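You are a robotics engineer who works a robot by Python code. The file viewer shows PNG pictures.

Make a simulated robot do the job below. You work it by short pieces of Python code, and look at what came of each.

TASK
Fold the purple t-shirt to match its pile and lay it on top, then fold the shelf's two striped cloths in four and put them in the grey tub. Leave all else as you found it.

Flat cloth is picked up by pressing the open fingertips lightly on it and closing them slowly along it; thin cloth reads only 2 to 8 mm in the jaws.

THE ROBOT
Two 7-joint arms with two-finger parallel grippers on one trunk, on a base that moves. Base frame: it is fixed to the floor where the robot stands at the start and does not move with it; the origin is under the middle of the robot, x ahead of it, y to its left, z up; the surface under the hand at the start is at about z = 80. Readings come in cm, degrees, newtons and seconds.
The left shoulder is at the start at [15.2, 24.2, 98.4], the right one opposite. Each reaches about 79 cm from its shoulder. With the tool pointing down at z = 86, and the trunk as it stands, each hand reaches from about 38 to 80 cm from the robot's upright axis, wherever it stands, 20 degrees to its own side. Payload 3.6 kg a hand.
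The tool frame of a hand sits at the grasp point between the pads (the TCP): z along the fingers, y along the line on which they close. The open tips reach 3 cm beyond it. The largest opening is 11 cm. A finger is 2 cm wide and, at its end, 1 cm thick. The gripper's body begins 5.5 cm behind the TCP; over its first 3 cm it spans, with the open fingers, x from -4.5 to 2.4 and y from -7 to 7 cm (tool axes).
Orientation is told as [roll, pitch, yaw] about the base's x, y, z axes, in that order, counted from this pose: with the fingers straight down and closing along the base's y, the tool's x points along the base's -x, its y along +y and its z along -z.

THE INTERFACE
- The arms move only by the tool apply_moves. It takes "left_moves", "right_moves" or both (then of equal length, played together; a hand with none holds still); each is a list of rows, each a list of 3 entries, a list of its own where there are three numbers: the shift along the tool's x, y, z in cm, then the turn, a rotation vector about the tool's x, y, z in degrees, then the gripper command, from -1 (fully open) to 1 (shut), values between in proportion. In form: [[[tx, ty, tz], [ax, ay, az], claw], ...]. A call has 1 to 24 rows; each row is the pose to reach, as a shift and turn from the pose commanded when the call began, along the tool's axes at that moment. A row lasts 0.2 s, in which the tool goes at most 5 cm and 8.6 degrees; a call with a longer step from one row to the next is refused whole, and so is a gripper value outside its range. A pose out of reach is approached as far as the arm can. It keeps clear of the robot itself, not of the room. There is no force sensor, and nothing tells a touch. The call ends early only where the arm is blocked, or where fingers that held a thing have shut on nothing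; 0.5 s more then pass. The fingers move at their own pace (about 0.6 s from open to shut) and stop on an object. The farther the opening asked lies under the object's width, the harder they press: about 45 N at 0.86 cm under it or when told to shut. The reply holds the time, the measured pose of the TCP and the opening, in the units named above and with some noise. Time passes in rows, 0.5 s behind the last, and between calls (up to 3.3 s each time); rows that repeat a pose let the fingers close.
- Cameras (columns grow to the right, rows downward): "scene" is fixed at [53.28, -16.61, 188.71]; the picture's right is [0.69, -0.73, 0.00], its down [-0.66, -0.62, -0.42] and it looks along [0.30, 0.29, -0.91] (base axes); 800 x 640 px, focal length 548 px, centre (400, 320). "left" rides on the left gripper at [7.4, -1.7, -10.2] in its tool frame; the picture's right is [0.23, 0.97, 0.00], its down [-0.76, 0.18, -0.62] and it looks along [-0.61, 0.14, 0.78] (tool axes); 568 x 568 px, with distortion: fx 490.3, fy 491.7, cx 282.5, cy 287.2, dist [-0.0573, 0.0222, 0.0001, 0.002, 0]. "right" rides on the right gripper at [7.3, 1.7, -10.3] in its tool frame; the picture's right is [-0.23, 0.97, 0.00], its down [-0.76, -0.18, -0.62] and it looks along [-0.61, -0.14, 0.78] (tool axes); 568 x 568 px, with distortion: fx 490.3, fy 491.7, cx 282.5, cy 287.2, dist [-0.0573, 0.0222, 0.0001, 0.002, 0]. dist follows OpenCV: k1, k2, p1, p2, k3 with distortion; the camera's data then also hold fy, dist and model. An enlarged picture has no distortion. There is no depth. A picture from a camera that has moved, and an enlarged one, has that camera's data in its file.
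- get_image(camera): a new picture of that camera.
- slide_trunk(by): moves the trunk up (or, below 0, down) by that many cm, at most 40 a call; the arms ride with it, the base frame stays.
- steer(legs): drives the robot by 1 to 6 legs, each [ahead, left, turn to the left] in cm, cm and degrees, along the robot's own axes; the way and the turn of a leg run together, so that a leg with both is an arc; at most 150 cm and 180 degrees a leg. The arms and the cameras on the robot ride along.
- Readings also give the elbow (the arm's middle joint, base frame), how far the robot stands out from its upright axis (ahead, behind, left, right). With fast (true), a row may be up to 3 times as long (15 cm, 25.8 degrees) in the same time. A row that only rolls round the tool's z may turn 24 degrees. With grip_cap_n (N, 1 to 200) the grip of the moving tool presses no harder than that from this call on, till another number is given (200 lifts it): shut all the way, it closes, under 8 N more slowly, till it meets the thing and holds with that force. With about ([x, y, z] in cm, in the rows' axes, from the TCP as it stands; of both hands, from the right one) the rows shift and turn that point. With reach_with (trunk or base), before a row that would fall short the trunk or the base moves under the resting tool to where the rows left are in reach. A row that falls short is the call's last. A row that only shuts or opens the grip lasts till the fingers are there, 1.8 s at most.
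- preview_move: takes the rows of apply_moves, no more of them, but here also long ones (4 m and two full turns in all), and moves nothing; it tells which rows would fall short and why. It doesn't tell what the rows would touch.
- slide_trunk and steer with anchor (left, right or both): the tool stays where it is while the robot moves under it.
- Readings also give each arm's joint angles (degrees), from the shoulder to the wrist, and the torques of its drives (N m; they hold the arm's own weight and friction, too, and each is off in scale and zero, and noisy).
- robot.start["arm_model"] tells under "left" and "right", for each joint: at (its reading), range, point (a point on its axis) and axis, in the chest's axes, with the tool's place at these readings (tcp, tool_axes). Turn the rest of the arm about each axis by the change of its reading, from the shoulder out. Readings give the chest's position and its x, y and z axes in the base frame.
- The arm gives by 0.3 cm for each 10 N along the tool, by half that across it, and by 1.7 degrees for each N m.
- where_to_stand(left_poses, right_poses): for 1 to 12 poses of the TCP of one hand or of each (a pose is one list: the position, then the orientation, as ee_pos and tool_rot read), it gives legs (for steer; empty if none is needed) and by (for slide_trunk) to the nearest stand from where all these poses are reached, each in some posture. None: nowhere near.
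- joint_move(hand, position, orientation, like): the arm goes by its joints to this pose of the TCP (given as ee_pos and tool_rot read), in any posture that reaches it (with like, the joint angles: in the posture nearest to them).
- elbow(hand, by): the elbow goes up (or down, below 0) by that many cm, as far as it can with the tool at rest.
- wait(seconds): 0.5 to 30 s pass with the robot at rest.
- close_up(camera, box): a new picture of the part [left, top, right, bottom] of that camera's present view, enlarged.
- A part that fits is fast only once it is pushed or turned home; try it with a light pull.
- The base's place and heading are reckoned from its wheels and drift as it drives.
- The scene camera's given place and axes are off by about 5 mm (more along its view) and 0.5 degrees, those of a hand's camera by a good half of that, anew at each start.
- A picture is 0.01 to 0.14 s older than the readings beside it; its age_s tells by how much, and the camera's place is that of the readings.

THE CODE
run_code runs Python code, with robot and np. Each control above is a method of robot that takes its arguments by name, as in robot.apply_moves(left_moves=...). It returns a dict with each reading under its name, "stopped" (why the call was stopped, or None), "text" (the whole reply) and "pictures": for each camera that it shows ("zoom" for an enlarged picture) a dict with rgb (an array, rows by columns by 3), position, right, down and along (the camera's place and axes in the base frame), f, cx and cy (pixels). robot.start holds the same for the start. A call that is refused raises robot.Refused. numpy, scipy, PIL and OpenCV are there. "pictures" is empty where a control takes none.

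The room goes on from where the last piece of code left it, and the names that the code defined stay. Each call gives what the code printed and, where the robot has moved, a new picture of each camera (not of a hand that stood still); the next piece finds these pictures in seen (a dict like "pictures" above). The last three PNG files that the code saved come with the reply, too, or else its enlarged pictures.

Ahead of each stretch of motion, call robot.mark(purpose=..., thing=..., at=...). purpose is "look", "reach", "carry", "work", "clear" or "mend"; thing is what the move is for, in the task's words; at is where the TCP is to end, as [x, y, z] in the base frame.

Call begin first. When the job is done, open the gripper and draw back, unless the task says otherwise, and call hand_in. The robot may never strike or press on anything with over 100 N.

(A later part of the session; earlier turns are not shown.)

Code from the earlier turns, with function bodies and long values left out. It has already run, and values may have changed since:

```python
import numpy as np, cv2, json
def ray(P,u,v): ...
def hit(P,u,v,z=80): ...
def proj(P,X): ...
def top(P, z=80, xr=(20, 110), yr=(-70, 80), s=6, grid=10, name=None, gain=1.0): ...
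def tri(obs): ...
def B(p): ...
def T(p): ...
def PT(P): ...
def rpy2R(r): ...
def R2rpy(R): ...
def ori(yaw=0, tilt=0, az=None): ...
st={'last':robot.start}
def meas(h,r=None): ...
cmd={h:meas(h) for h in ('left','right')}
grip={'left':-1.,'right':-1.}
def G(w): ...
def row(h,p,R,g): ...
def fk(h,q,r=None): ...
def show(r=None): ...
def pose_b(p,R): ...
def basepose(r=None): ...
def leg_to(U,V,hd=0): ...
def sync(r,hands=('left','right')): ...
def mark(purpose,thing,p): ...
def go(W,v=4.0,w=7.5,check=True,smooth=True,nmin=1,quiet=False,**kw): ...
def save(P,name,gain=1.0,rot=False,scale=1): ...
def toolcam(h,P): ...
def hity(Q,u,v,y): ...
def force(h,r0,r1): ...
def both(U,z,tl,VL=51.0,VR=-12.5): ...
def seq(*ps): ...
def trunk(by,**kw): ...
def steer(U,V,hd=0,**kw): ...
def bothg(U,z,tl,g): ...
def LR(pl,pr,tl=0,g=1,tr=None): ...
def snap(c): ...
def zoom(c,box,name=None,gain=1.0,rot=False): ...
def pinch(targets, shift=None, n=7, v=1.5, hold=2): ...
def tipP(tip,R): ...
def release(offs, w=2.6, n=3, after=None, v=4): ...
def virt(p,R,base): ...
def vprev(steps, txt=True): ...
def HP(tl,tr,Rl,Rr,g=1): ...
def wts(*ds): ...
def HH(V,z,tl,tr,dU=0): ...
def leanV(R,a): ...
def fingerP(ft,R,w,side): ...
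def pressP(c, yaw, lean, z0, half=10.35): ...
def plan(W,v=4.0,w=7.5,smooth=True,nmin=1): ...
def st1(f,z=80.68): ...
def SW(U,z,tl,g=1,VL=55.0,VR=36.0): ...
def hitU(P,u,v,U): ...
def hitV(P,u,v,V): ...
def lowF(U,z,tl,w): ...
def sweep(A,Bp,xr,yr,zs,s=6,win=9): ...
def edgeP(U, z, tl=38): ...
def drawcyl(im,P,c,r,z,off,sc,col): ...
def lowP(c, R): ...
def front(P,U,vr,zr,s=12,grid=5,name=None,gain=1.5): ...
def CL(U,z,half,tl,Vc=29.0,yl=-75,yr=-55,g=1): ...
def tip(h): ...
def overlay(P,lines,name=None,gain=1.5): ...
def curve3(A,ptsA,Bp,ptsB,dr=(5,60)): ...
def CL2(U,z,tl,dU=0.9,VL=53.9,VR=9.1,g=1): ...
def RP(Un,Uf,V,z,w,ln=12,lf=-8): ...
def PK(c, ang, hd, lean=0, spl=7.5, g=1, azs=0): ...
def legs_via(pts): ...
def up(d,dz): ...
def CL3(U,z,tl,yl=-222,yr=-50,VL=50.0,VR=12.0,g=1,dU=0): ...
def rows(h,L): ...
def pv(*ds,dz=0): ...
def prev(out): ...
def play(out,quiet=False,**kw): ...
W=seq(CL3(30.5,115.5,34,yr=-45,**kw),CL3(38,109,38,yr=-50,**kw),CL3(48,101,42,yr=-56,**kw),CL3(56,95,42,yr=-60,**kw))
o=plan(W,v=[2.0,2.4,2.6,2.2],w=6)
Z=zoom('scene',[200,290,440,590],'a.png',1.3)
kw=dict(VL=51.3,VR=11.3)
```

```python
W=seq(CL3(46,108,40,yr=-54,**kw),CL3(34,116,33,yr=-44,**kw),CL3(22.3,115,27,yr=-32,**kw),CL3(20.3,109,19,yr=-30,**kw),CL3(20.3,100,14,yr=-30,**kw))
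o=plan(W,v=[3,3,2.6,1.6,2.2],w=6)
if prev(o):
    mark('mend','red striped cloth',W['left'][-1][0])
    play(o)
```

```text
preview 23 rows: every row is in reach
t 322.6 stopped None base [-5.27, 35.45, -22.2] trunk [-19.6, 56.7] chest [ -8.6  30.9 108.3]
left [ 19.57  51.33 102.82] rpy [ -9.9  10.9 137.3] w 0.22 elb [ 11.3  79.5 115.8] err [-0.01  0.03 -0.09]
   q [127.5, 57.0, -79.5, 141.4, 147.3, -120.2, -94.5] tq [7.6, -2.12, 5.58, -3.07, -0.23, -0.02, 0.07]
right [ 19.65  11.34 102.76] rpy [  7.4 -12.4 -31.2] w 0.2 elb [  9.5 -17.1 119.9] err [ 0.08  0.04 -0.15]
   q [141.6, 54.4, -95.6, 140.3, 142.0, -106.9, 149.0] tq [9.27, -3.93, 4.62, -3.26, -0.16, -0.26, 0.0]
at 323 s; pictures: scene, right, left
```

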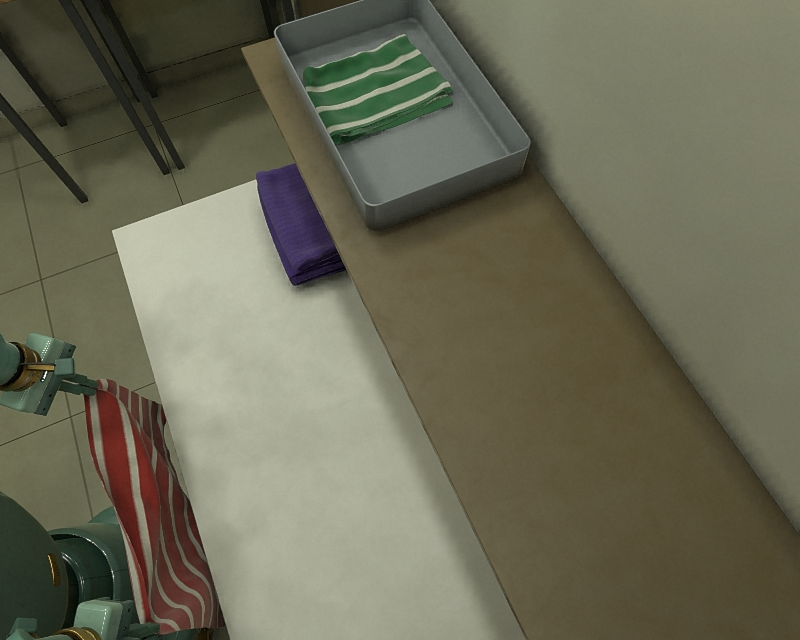

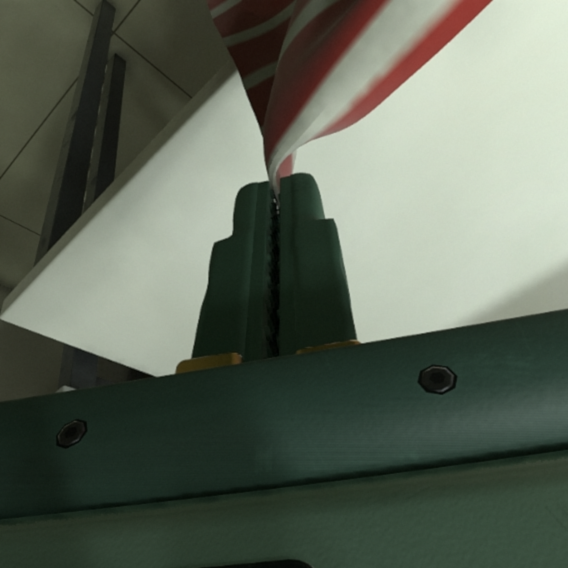

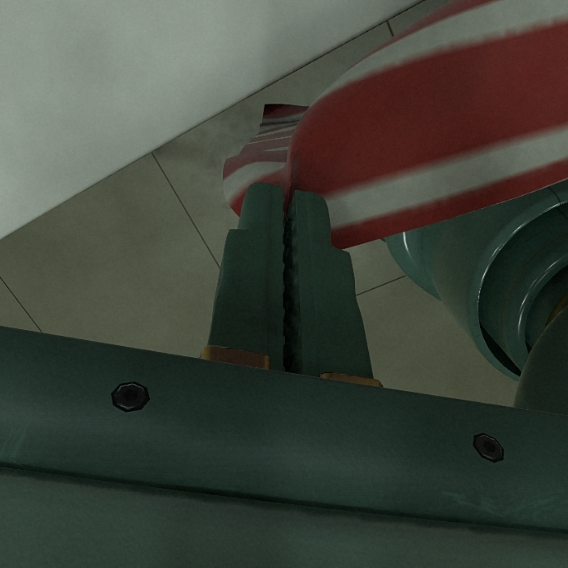

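```python
W=seq(CL3(30,98,22,yr=-40,**kw),CL3(42,96,33,yr=-52,**kw),CL3(55,95,42,yr=-60,**kw))
o=plan(W,v=[2.2,2.4,2.0],w=6)
if prev(o):
    mark('work','red striped cloth',W['left'][-1][0])
    play(o)
    S7=snap('scene'); L7=snap('left'); R7=snap('right')
    Z=zoom('scene',[170,290,430,610],'a.png',1.3)
    top(Z,80.2,(22,62),(2,64),s=13,grid=5,name='c.png',gain=1.3)
```

```text
preview 16 rows: every row is in reach
t 328.3 stopped None base [-5.27, 35.45, -22.2] trunk [-19.6, 56.7] chest [ -8.6  30.9 108.3]
left [53.14 51.4  97.29] rpy [-31.3  30.  129.5] w 0.22 elb [ 20.2  71.2 104.8] err [0.15 0.1  0.06]
   q [96.3, 36.3, -70.5, 88.4, 77.2, -91.2, -144.5] tq [15.39, 0.17, 7.81, 0.7, -0.56, 0.04, 0.01]
right [53.12 11.28 97.21] rpy [ 38.1 -19.7 -67.1] w 0.2 elb [ 19.9  -9.2 110.6] err [ 0.13 -0.02 -0.02]
   q [111.1, 35.6, -92.9, 87.1, 82.0, -78.0, 140.7] tq [17.41, -1.67, 7.15, -0.82, -0.41, -0.1, 0.15]
at 329 s; pictures: scene, right, left, a.png, c.png
```

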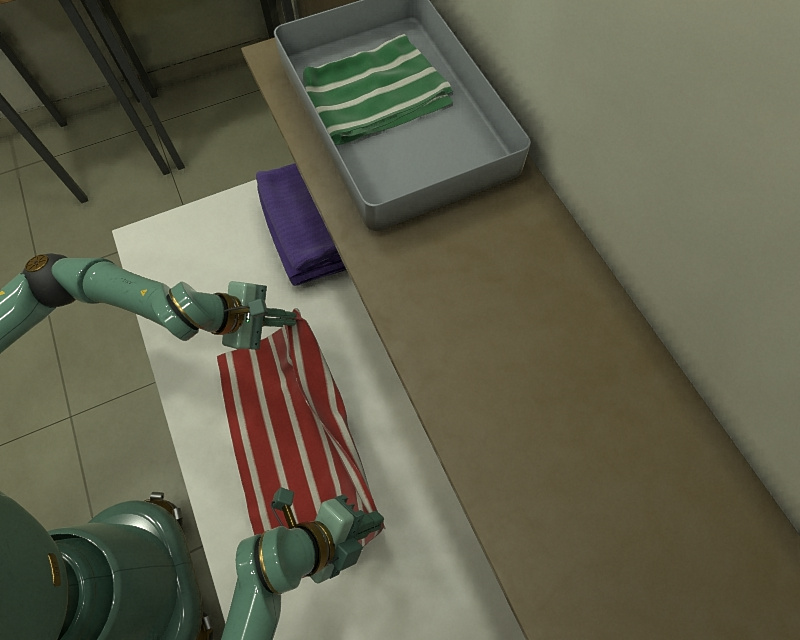

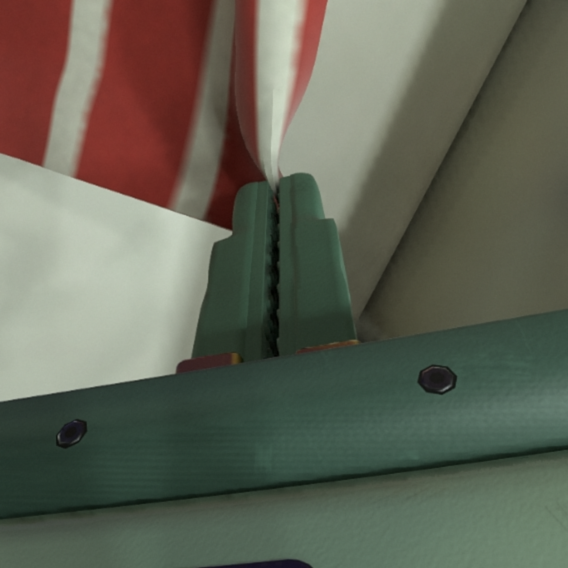

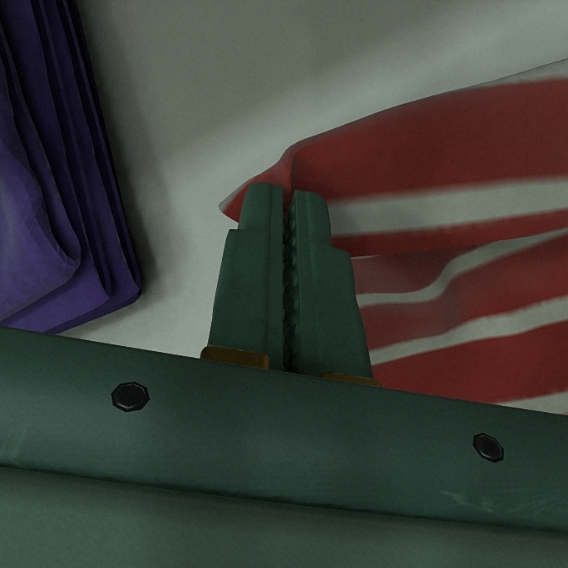

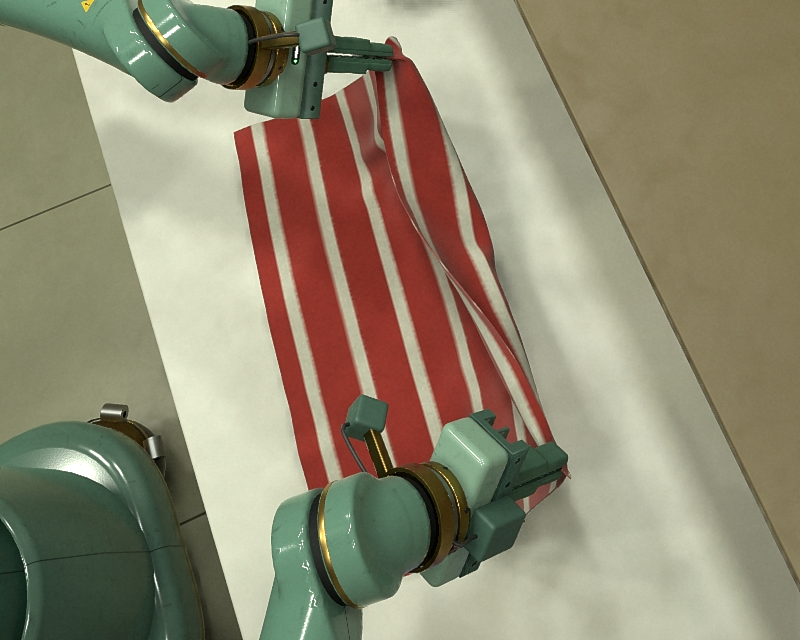

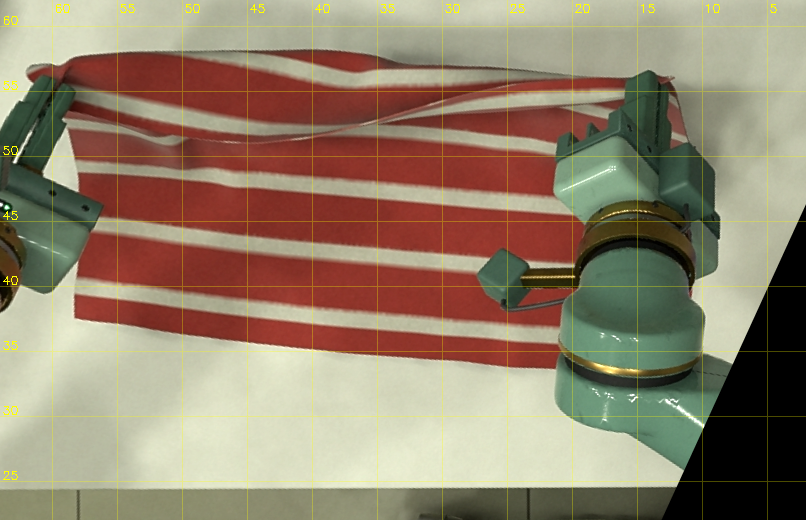

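```python
Fp=hit(Z,234,132,80.15); print('F',Fp,[hit(Z,*p,80.15).round(1).tolist() for p in [(262,300),(285,400),(307,490),(412,574),(527,510)]])
print('right cam short edge',[hit(R7,*p,80.15).round(1).tolist() for p in [(0,153),(60,173),(130,195),(185,213)]])
ZL=zoom('scene',[250,285,330,349],'a.png',1.4); ZR=zoom('scene',[330,485,410,549],'b.png',1.4)
for h,ZZ,nm in (('left',ZL,'a.png'),('right',ZR,'b.png')):
    p,R=meas(h); t=p+3*R[:,2]; x,y,z=R.T
    L_=[(np.array([t+a*x+b*y for a,b in ((-1,-1.1),(1,-1.1),(1,1.1),(-1,1.1),(-1,-1.1))]),(255,255,0)),(np.array([t+x,t+x-8*z]),(0,255,255)),(np.array([t-x,t-x-8*z]),(0,255,255))]
    overlay(ZZ,L_,nm,1.4); print(h,t,proj(ZZ,t[None]))
```

```text
F [37.63070287 58.28226293 80.15      ] [[35.0, 39.9, 80.2], [34.2, 29.9, 80.2], [33.5, 21.3, 80.2], [39.9, 10.7, 80.2], [51.3, 11.3, 80.2]]
right cam short edge [[51.8, 5.4, 80.2], [54.7, 3.9, 80.2], [59.2, 1.8, 80.2], [63.7, -0.4, 80.2]]
left [55.16245172 51.40352403 95.07005084] [[438.6636512  374.50463326]]
right [55.13696325 11.26856108 94.98737157] [[497.87118876 455.63420164]]
at 329 s; pictures: a.png, b.png
```

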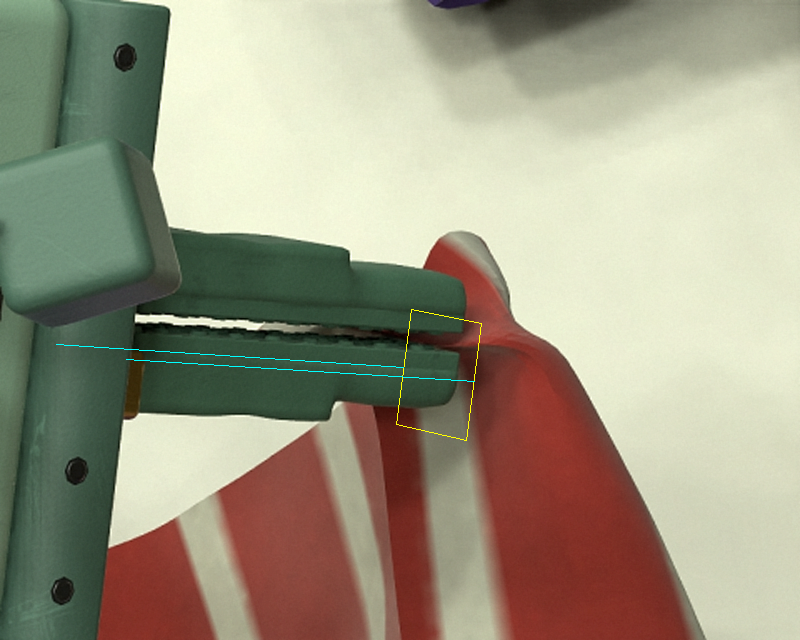

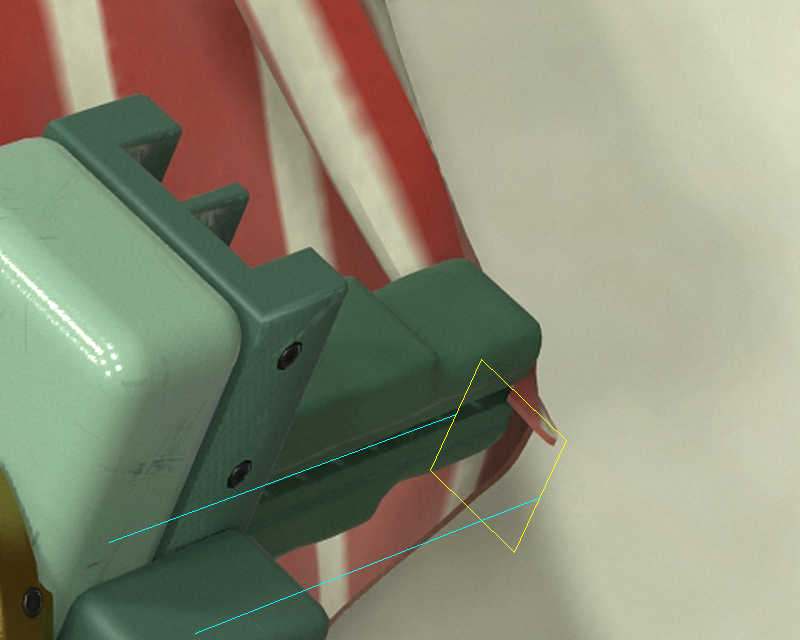

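```python
def FP(l,r,tl,yl=-225,yr=-62,g=1): return HP(l,r,ori(yl,tl,0),ori(yr,tl,0),g)
W=seq(FP([50,52.2,93.8],[48,11.9,94.8],38),FP([44.5,53.0,91],[40.5,12.6,92],32),FP([40.6,53.5,87.5],[35.0,13.0,87.8],27),FP([39.8,53.5,85],[34.0,13.0,85],25))
o=plan(W,v=[2.2,2.2,1.8,1.2],w=6)
if prev(o):
    mark('work','red striped cloth',FP([40.2,53.5,81.6],[34.1,13,81.6],25)['left'][0])
    play(o)
    S8=snap('scene'); L8=snap('left'); R8=snap('right')
    Z=zoom('scene',[170,290,430,610],'a.png',1.3)
```

```text
preview 13 rows: every row is in reach
t 332.2 stopped None base [-5.27, 35.45, -22.2] trunk [-19.6, 56.7] chest [ -8.6  30.9 108.3]
left [38.71 53.6  87.72] rpy [-18.5  17.6 132.2] w 0.22 elb [ 14.6  77.7 102.7] err [0.18 0.1  0.  ]
   q [89.1, 51.7, -76.1, 115.0, 90.4, -100.4, -131.6] tq [12.36, 1.23, 7.82, 0.84, -0.27, -0.01, 0.01]
right [32.95 12.94 87.66] rpy [ 22.7 -11.3 -64.5] w 0.2 elb [ 16.2 -14.4 109.7] err [ 0.22 -0.06 -0.06]
   q [111.0, 47.1, -103.1, 126.2, 89.8, -91.1, 172.7] tq [12.25, -0.99, 6.27, 0.14, -0.41, -0.21, 0.11]
at 332 s; pictures: scene, right, left, a.png
```

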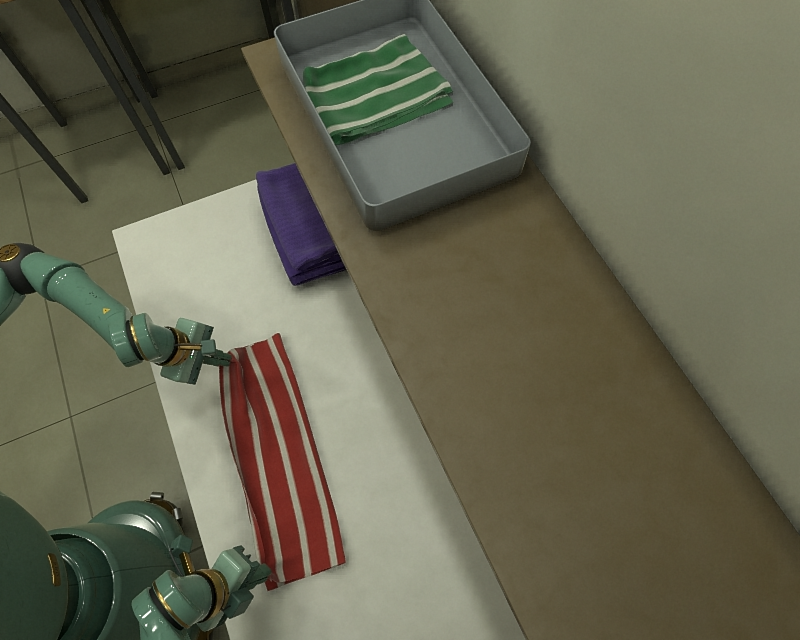

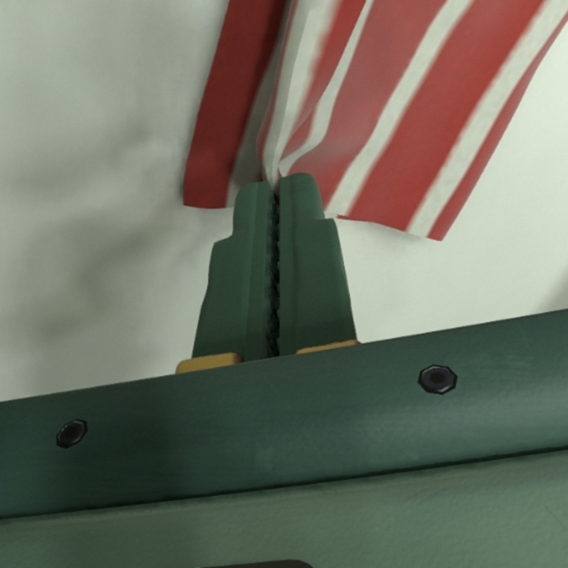

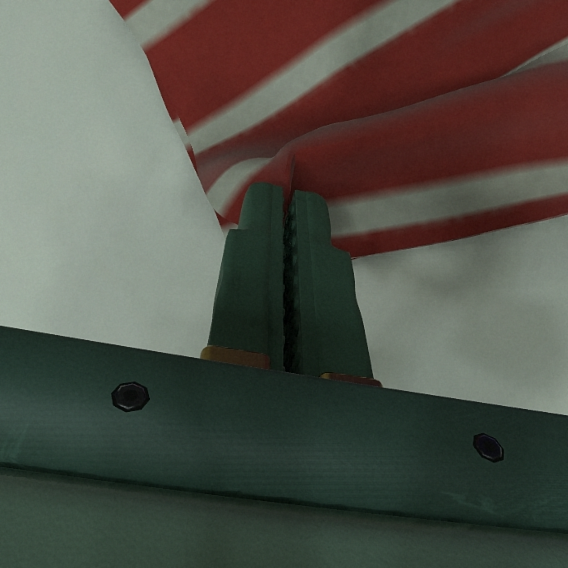

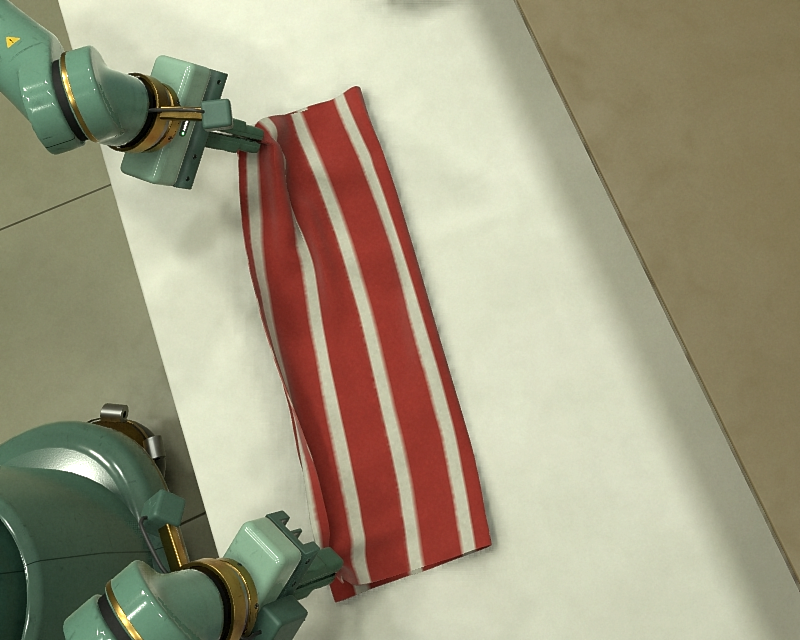

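```python
Ep=hit(R8,184,206,80.15); print('E (right cam)',Ep,hit(R8,228,0,80.15),hit(R8,226,208,80.15),'fold',hit(R8,441,239,80.8))
print('E scene',hit(Z,334,602,80.15),'fold',hit(Z,491,545,80.8),hit(Z,360,87,80.8))
print(tip('left'),tip('right'))
print('left cam lower edge',[hit(L8,*p,80.15).round(1).tolist() for p in [(183,135),(200,180),(222,228)]])
top(Z,80.4,(26,60),(4,64),s=13,grid=5,name='c.png',gain=1.3)
zoom('right',[150,0,450,300],'a.png',1.2); zoom('left',[130,60,450,300],'b.png',1.8)
```

```text
E (right cam) [33.02973511  9.8484618  80.15      ] [33.38450611 17.42170609 80.15      ] [34.86576667  9.7274517  80.15      ] fold [47.89103672  7.98401564 80.8       ]
E scene [32.80301084 11.46848277 80.15      ] fold [47.28664544  9.92453798 80.8       ] [51.49898954 57.32403591 80.8       ]
[39.99134709 53.60575795 85.00820023] [34.23182771 12.94549454 84.94603688]
left cam lower edge [[44.8, 57.1, 80.2], [42.9, 57.5, 80.2], [40.6, 57.6, 80.2]]
at 332 s; pictures: c.png, a.png, b.png
```

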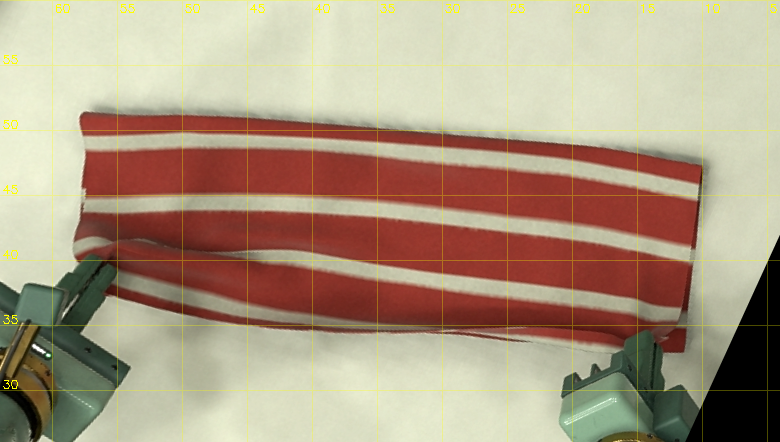

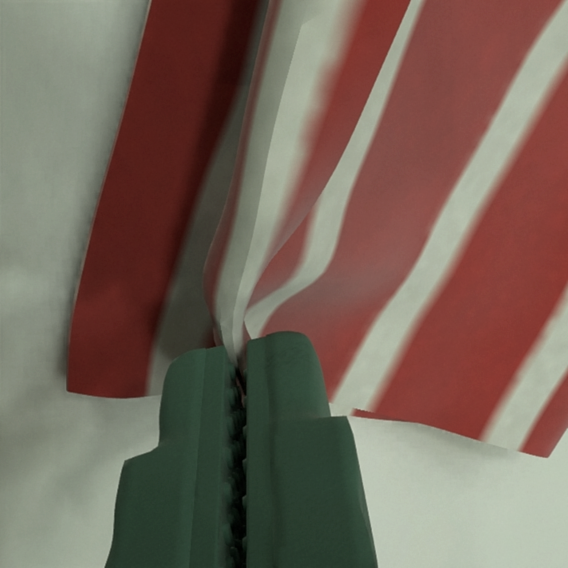

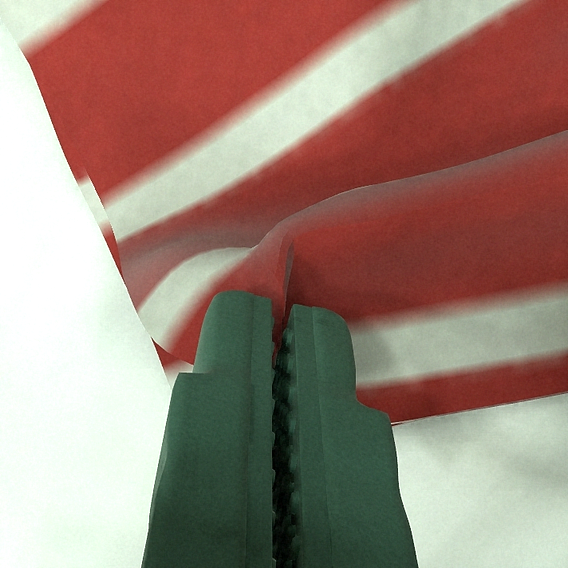

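```python
W=seq(FP([44,53.3,91],[39,12.8,91.5],30,yr=-58),FP([51,53,94.3],[46.5,12.5,95],36,yr=-58),FP([57,52.8,93],[53,12.3,94.3],40,yr=-58),
      FP([55.5,52.9,91],[51.3,12.4,92],38,yr=-58),FP([50,53.2,87.8],[45.3,12.7,88.4],33,yr=-58),FP([43.4,53.5,84.4],[37.8,13.0,84.3],26,yr=-58))
o=plan(W,v=[2.4,2.4,2.0,1.4,2.0,1.7],w=6)
if prev(o):
    mark('mend','red striped cloth',FP([41.9,53.5,81.6],[36,13,81.6],25)['left'][0])
    play(o)
    S9=snap('scene'); L9=snap('left'); R9=snap('right')
    Z=zoom('scene',[170,290,430,610],'a.png',1.3)
    top(Z,80.4,(26,60),(4,64),s=13,grid=5,name='c.png',gain=1.3)
```

```text
preview 20 rows: every row is in reach
t 337.5 stopped None base [-5.27, 35.45, -22.2] trunk [-19.6, 56.7] chest [ -8.5  30.9 108.1]
left [42.23 53.56 87.16] rpy [-19.5  18.4 131.9] w 0.22 elb [ 15.9  76.3 102. ] err [0.15 0.06 0.06]
   q [88.7, 48.2, -75.3, 107.3, 87.6, -97.6, -136.7] tq [13.18, 0.85, 7.99, 0.97, -0.33, 0.03, 0.0]
right [36.71 12.93 86.97] rpy [ 23.  -13.5 -60.9] w 0.2 elb [ 17.2 -13.4 108.8] err [ 0.22 -0.07 -0.03]
   q [109.1, 44.9, -102.0, 118.6, 87.7, -88.1, 163.0] tq [13.34, -0.7, 6.76, -0.17, -0.32, -0.17, 0.05]
at 338 s; pictures: scene, right, left, a.png, c.png
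```

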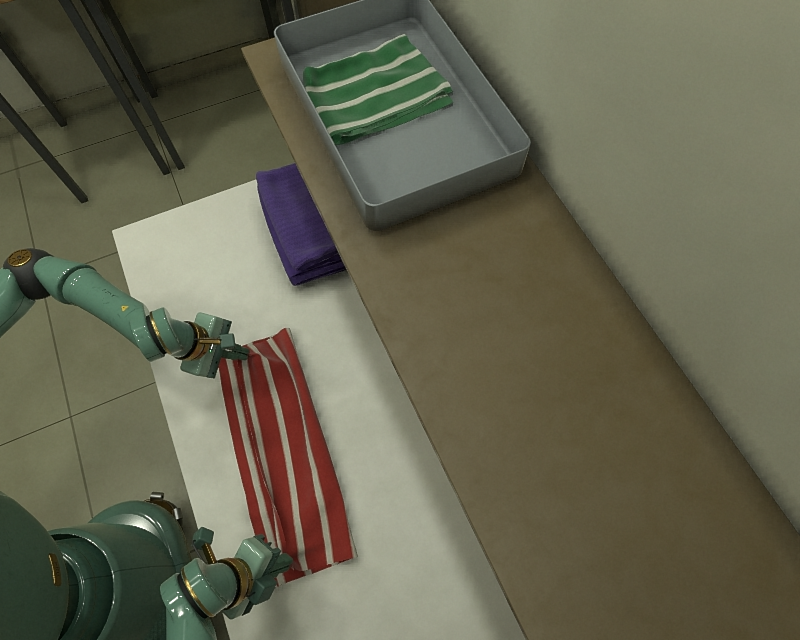

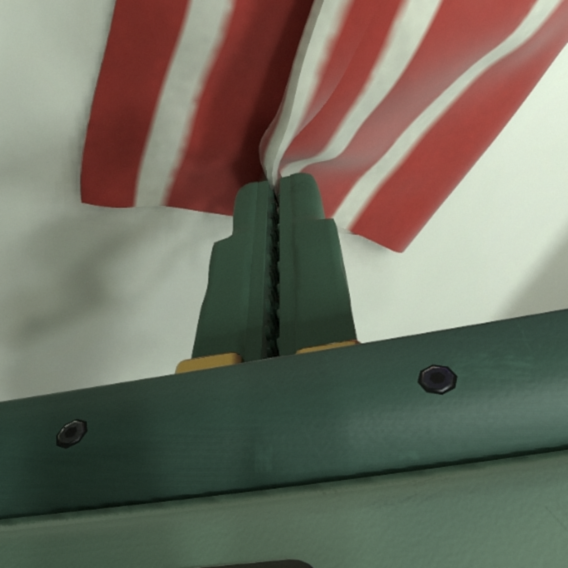

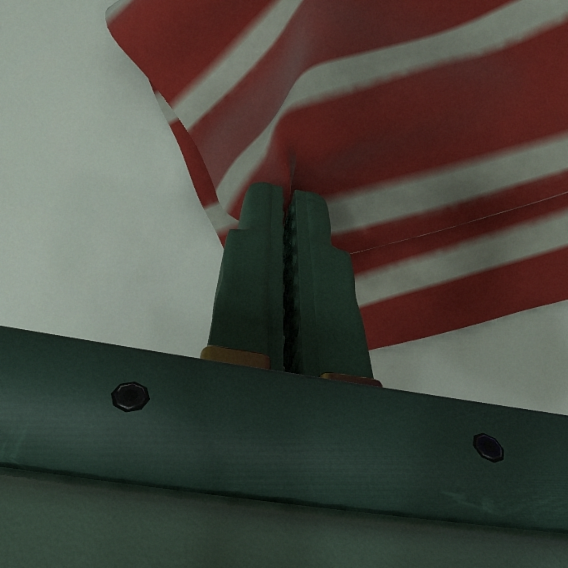

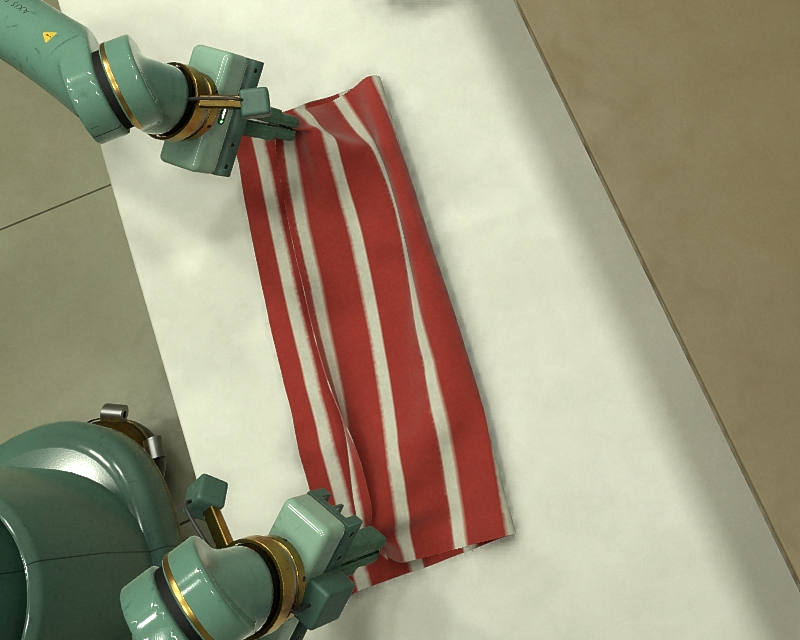

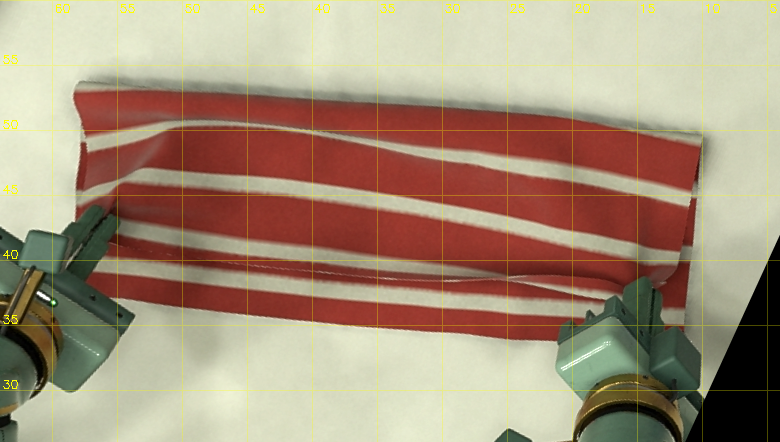

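```python
E1=FP([41.3,53.6,82.8],[36.0,12.8,82.7],25,yr=-58); E2=FP([40.4,53.7,81.6],[35.1,12.7,81.6],25,yr=-58)
E3=FP([40.1,54.0,81.6],[34.1,12.6,81.6],25,yr=-58); E3={'left':(*E3['left'][:2],G(3.2)),'right':(*E3['right'][:2],G(2.4))}
E4=FP([38.6,54.6,84.0],[31.8,12.4,83.2],25,yr=-58); E4={'left':(*E4['left'][:2],G(3.2)),'right':(*E4['right'][:2],G(2.4))}
E5=HP([38,54,91],[30.5,13,90],ori(-215,20,0),ori(-48,20,0),G(4.5))
o=plan(seq(E1,E2),v=[1.2,0.8])
mark('work','red striped cloth',E2['left'][0])
if prev(o):
    play(o,quiet=True)
    o=plan(seq(E3),nmin=3)
    for h in o: o[h]+=[o[h][-1]]
    sv=dict(cmd); sg=dict(grip)
    for h in o: cmd[h]=o[h][-1][:2]; grip[h]=o[h][-1][2]
    o2=plan(seq(E4,E5),v=[1.3,2.5])
    cmd.update(sv); grip.update(sg)
    for h in o: o[h]+=o2[h]
    if prev(o):
        mark('clear','red striped cloth',E5['left'][0])
        play(o)
        S10=snap('scene')
        Z=zoom('scene',[170,290,430,610],'a.png',1.3)
        top(Z,80.4,(26,60),(4,64),s=13,grid=5,name='c.png',gain=1.3)
```

```text
preview 5 rows: every row is in reach
preview 10 rows: every row is in reach
t 341.6 stopped None base [-5.27, 35.45, -22.2] trunk [-19.6, 56.7] chest [ -8.5  30.9 108.1]
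left [37.05 54.11 93.86] rpy [-11.7  16.6 143.2] w 4.51 elb [ 14.9  77.9 106.3] err [0.07 0.11 0.04]
   q [99.4, 52.6, -75.4, 115.2, 109.3, -110.5, -118.3] tq [12.51, 0.16, 7.47, -0.42, -0.17, -0.11, 0.08]
right [29.65 12.99 92.79] rpy [ 15.6 -13.4 -50.2] w 4.55 elb [ 15.3 -14.9 113. ] err [ 0.18 -0.01 -0.03]
   q [119.8, 48.4, -100.2, 130.3, 107.5, -97.6, 161.0] tq [11.64, -2.43, 5.93, -1.32, -0.35, -0.22, 0.08]
at 342 s; pictures: scene, right, left, a.png, c.png
```

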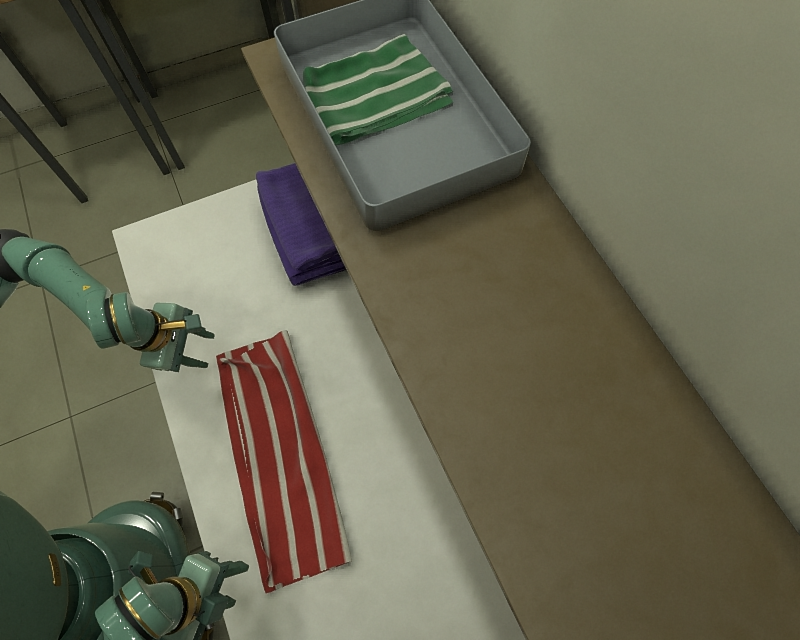

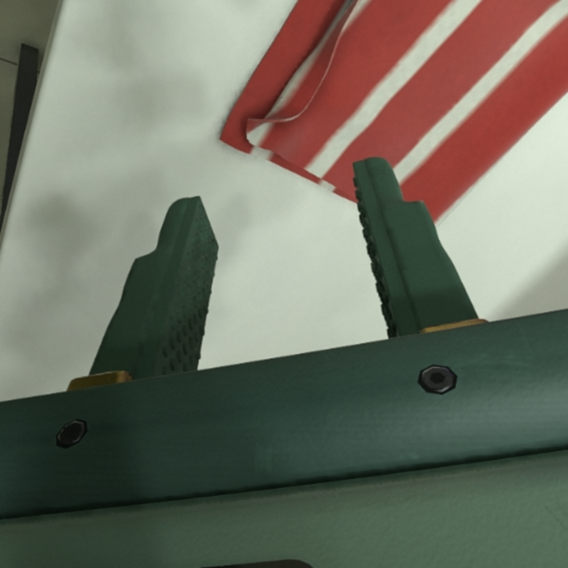

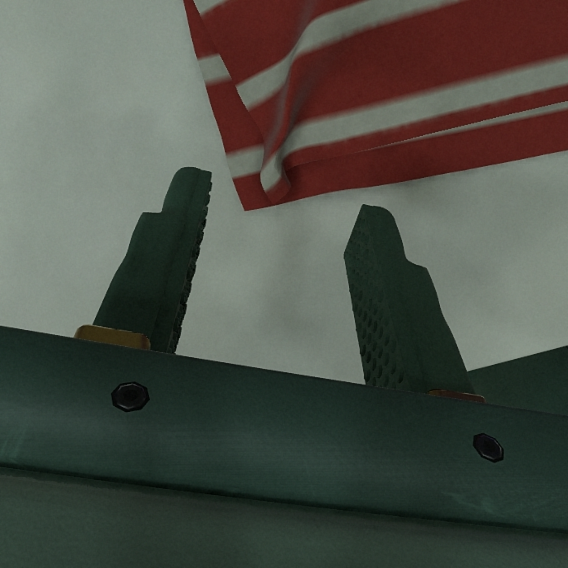

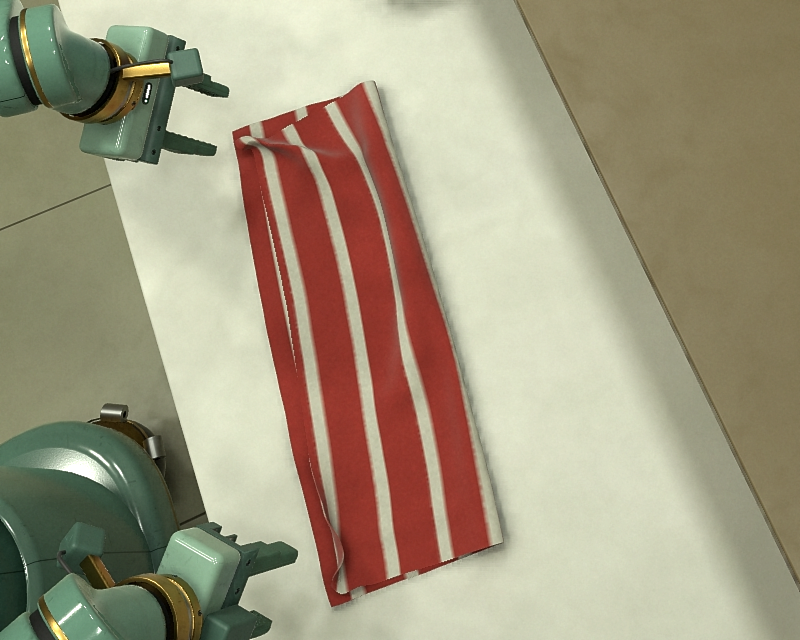

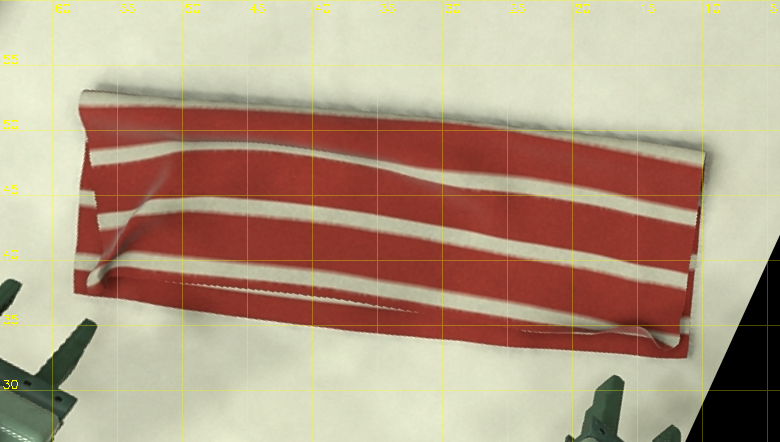

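```python
print([ (k,st['last'][k]) for k in st['last'] if 'stand' in k or 'ahead' in k])
cs=[hit(Z,*p,z) for p,z in (((233,131),80.15),((331,607),80.15),((372,81),80.9),((503,543),80.9))]
print(np.round(cs,1)); mn=(cs[0]+cs[1])/2; mf=(cs[2]+cs[3])/2; print(mn,mf)
az=-3.8
def RP2(pn,pf,z,w,ln=18,lf=0):
    Rl=ori(-180+az,lf,az); Rr=ori(az,ln,az)
    return {'left':(lowP([*pf,z],Rl),Rl,G(w) if w>0 else 1.0),'right':(lowP([*pn,z],Rr),Rr,G(w) if w>0 else 1.0)}
pn=np.array([37.0,34.6])-[0.3,1.6]; pf=np.array([48.9,33.85])-[0.1,0.7]
for ln,lf in ((18,0),(22,4),(15,-3)):
    print(ln,lf); pv(RP2(pn,pf,86,5.5,ln,lf),RP2(pn,pf,79.85,5.5,ln,lf),RP2(pn,pf,79.85,0,ln,lf),RP2(pn,pf,98,0,ln,lf))
Zt=zoom('scene',[260,0,550,240],'a.png',1.2)
top(Zt,116.8,(64,104),(44,98),s=14,grid=5,name='b.png',gain=1.2)
```

```text
[('stands out', [60.0, 33.0, 54.0, 52.0])]
[[37.6 58.4 80.2]
 [32.4 11.2 80.2]
 [52.9 57.4 80.9]
 [48.3  9.6 80.9]]
[34.9997223  34.81822892 80.15      ] [50.62271732 33.51272231 80.9       ]
18 0
    left hand would fall short: row 4 (row 4: the arm is stretched; short by 1.2 cm and 0.0 degrees; the last pose is in reach with the trunk moved by -5.
22 4
    every row is in reach
15 -3
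    left hand would fall short: row 4 (row 4: the arm would meet the other arm; short by 3.7 cm and 0.0 degrees; the last pose is in reach with the trunk  | right hand would fall short: row 4 (row 4: the arm would meet the other arm; short by 1.6 cm and 0.0 degrees; another posture of the arm reaches the l
at 342 s; pictures: scene, a.png, b.png
```

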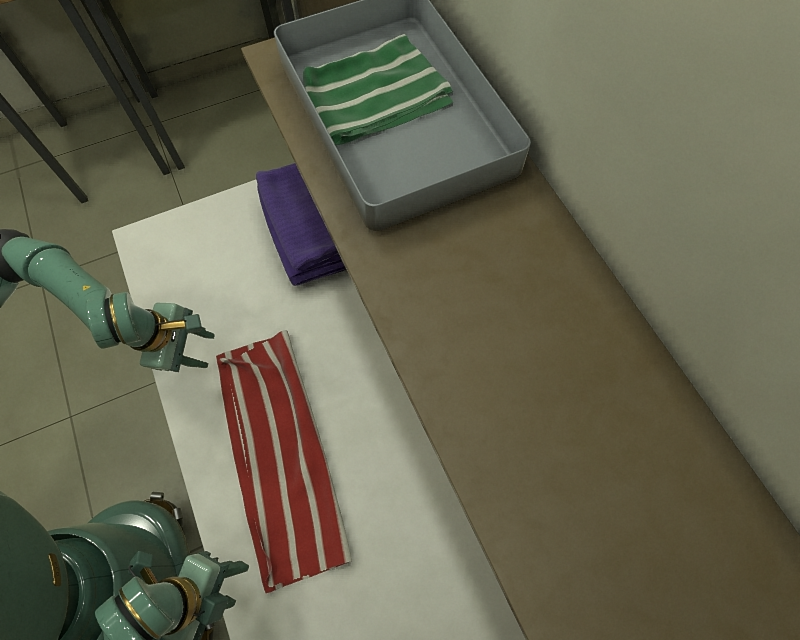

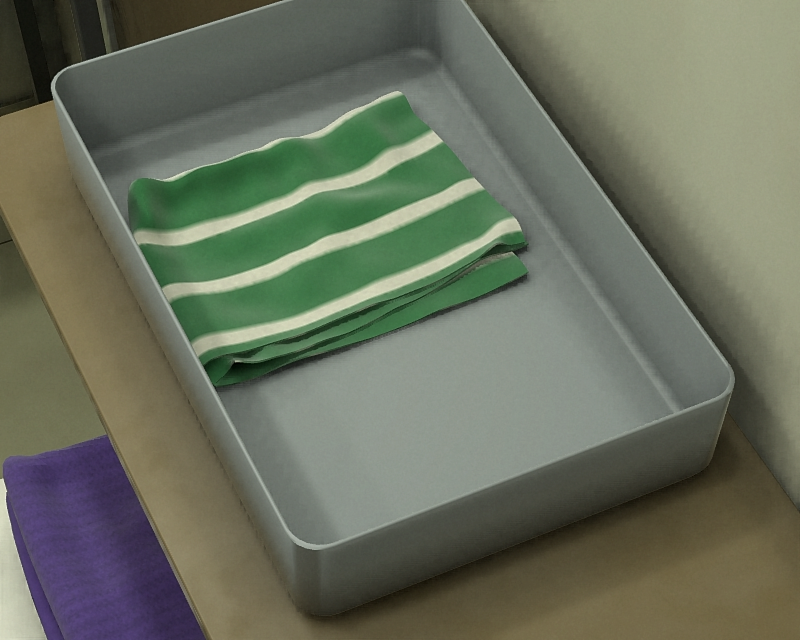

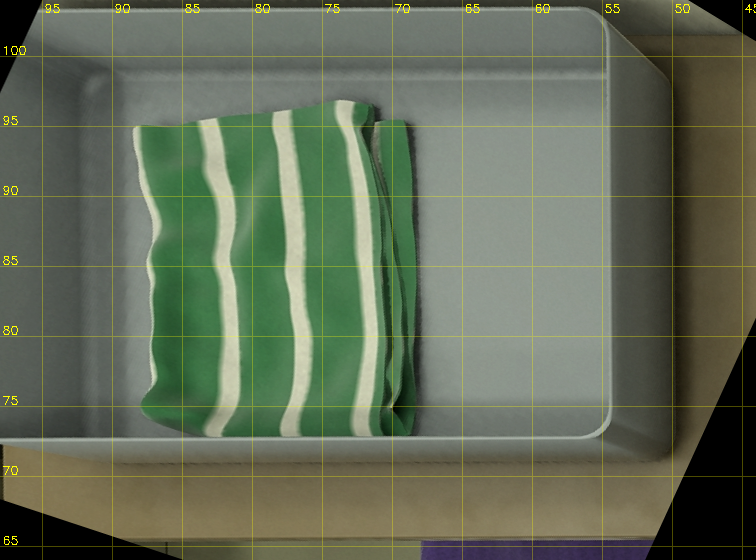

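```python
ln,lf=21,3
Pre=RP2(pn,pf,84.5,5.5,ln,lf)
mid=HP([45,43,90],[33,23,89],ori(-200,10,0),ori(-26,20,0),G(5.5))
o=plan(seq(mid,Pre),v=[3.2,2.6],w=7)
if prev(o):
    mark('reach','red striped cloth',RP2(pn,pf,79.85,5.5,ln,lf)['left'][0])
    play(o)
    S11=snap('scene'); L11=snap('left'); R11=snap('right')
    Z=zoom('scene',[200,380,380,524],None)
    L_=[]
    for h in ('left','right'):
        p,R=meas(h); t=p+3*R[:,2]; x,y,z=R.T; w=st['last'][h+'_gripper_width']/2
        for s in (-1,1):
            L_.append((np.array([t+a*x+s*(w+b)*y for a,b in ((-1,0),(1,0),(1,1),(-1,1),(-1,0))]),(255,255,0)))
    L_.append((np.array([mn,mf]),(0,255,255)))
    overlay(Z,L_,'a.png',1.3)
```

```text
preview 9 rows: every row is in reach
t 343.9 stopped None base [-5.27, 35.44, -22.2] trunk [-19.6, 56.7] chest [ -8.5  30.9 108.1]
left [49.71 33.21 87.63] rpy [1.000e-01 3.300e+00 1.761e+02] w 5.52 elb [ 24.2  49.  106.1] err [0.12 0.11 0.08]
   q [101.1, -5.5, -80.5, 33.2, 112.6, -108.6, -110.5] tq [17.05, -0.29, 4.16, 1.11, -0.05, 0.1, 0.08]
right [36.84 33.05 87.69] rpy [  0.1 -21.2  -4.2] w 5.54 elb [ 24.4   5.3 109.3] err [0.33 0.04 0.05]
   q [108.8, 7.4, -98.3, 93.2, 102.1, -98.5, 122.1] tq [15.09, -0.25, 6.91, -0.31, -0.4, -0.19, 0.08]
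at 344 s; pictures: scene, right, left, a.png
```

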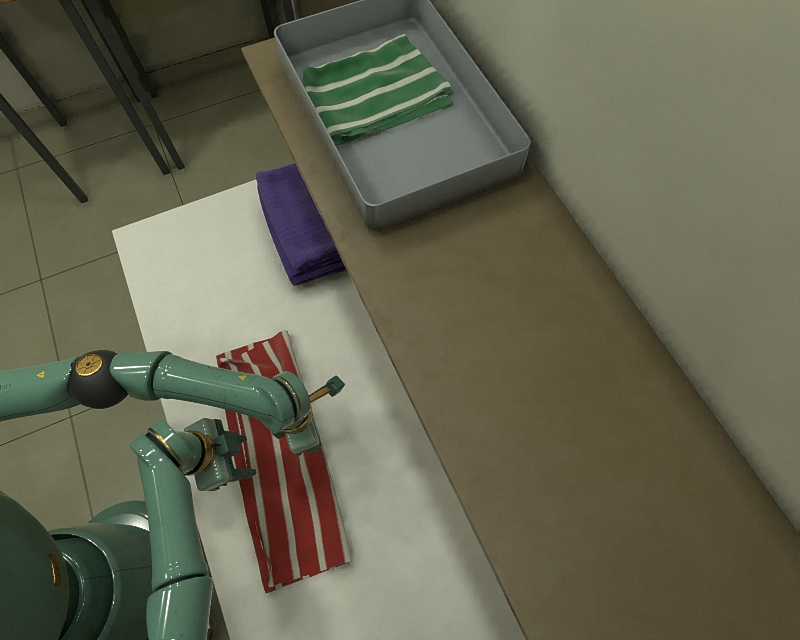

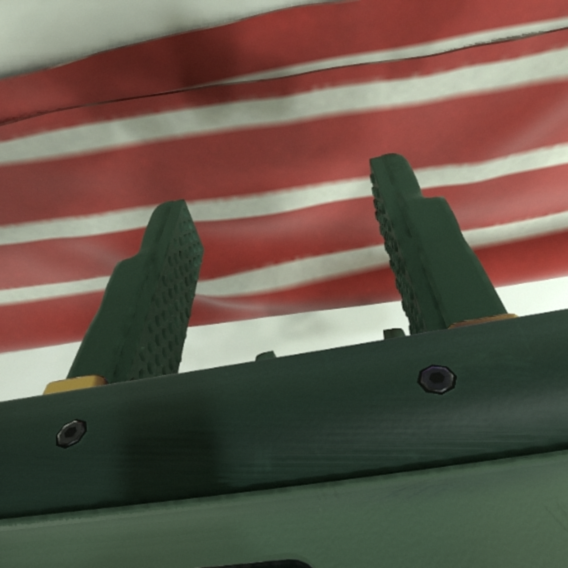

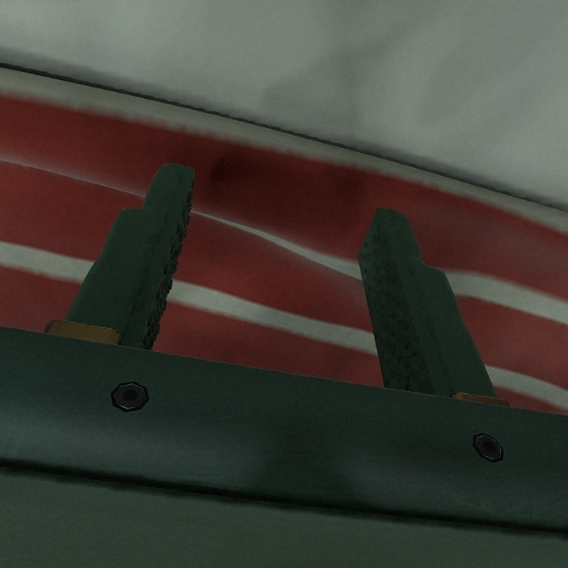

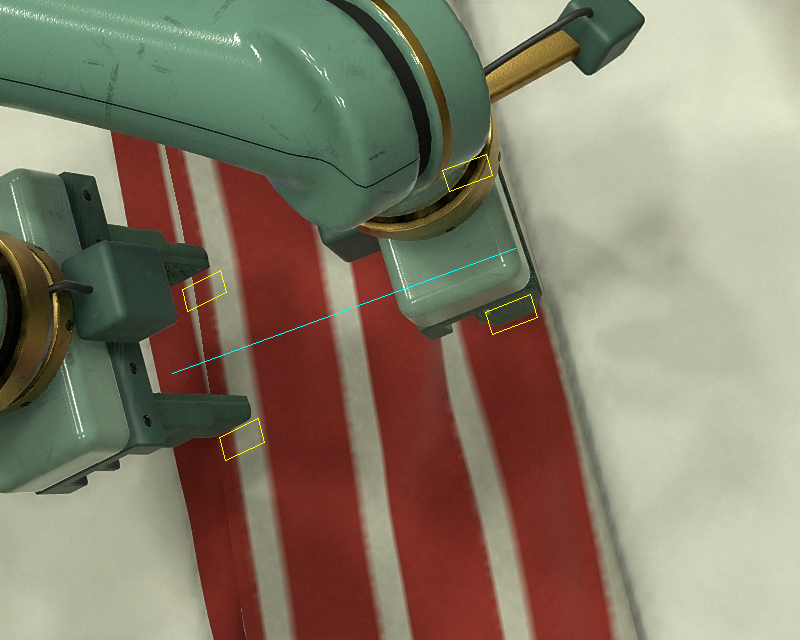

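```python
print('far edge',[hit(L11,*p,80.7).round(1).tolist() for p in [(100,88),(290,135),(450,178)]])
print('top layer edge',[hit(R11,*p,80.35).round(1).tolist() for p in [(100,103),(290,72),(480,42)]],'lower',[hit(R11,*p,80.15).round(1).tolist() for p in [(100,57),(290,8)]])
print(tip('left'),tip('right'))
```

```text
far edge [[51.8, 39.9, 80.7], [51.1, 33.1, 80.7], [50.4, 26.6, 80.7]]
top layer edge [[35.6, 27.5, 80.4], [36.7, 34.0, 80.4], [37.7, 40.3, 80.4]] lower [[34.2, 28.4, 80.2], [34.7, 34.6, 80.2]]
[49.88104455 33.19258188 84.63497911] [37.92510364 32.97373482 84.89303286]
at 344 s; pictures: none, as the robot has not moved
```

```python
pn=np.array([37.05,33.25]); pf=np.array([48.0,33.2])
Tg=RP2(pn,pf,79.85,5.5,ln,lf)
mark('reach','red striped cloth',Tg['left'][0])
r=pinch({h:Tg[h][:2] for h in Tg},n=9,v=1.2)
```

```text
preview 17 rows: every row is in reach
t 357.5 stopped None base [-5.27, 35.45, -22.2] trunk [-19.6, 56.7] chest [ -8.7  30.9 108.3]
left [48.88 33.29 83.39] rpy [ -0.3   3.5 176.2] w 0.66 elb [ 24.1  49.9 104. ] err [0.09 0.15 0.49]
   q [97.2, -3.8, -84.1, 36.7, 110.1, -102.7, -110.8] tq [13.45, -0.82, 3.67, 0.57, 0.09, 0.13, 0.06]
right [37.16 33.31 83.39] rpy [  0.1 -21.4  -4.3] w 0.35 elb [ 24.4   6.  106.5] err [0.29 0.05 0.4 ]
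   q [103.3, 6.2, -100.5, 90.3, 95.3, -94.9, 120.9] tq [12.27, -1.35, 4.45, 0.08, 0.26, 0.05, 0.06]
at 358 s; pictures: scene, right, left
```

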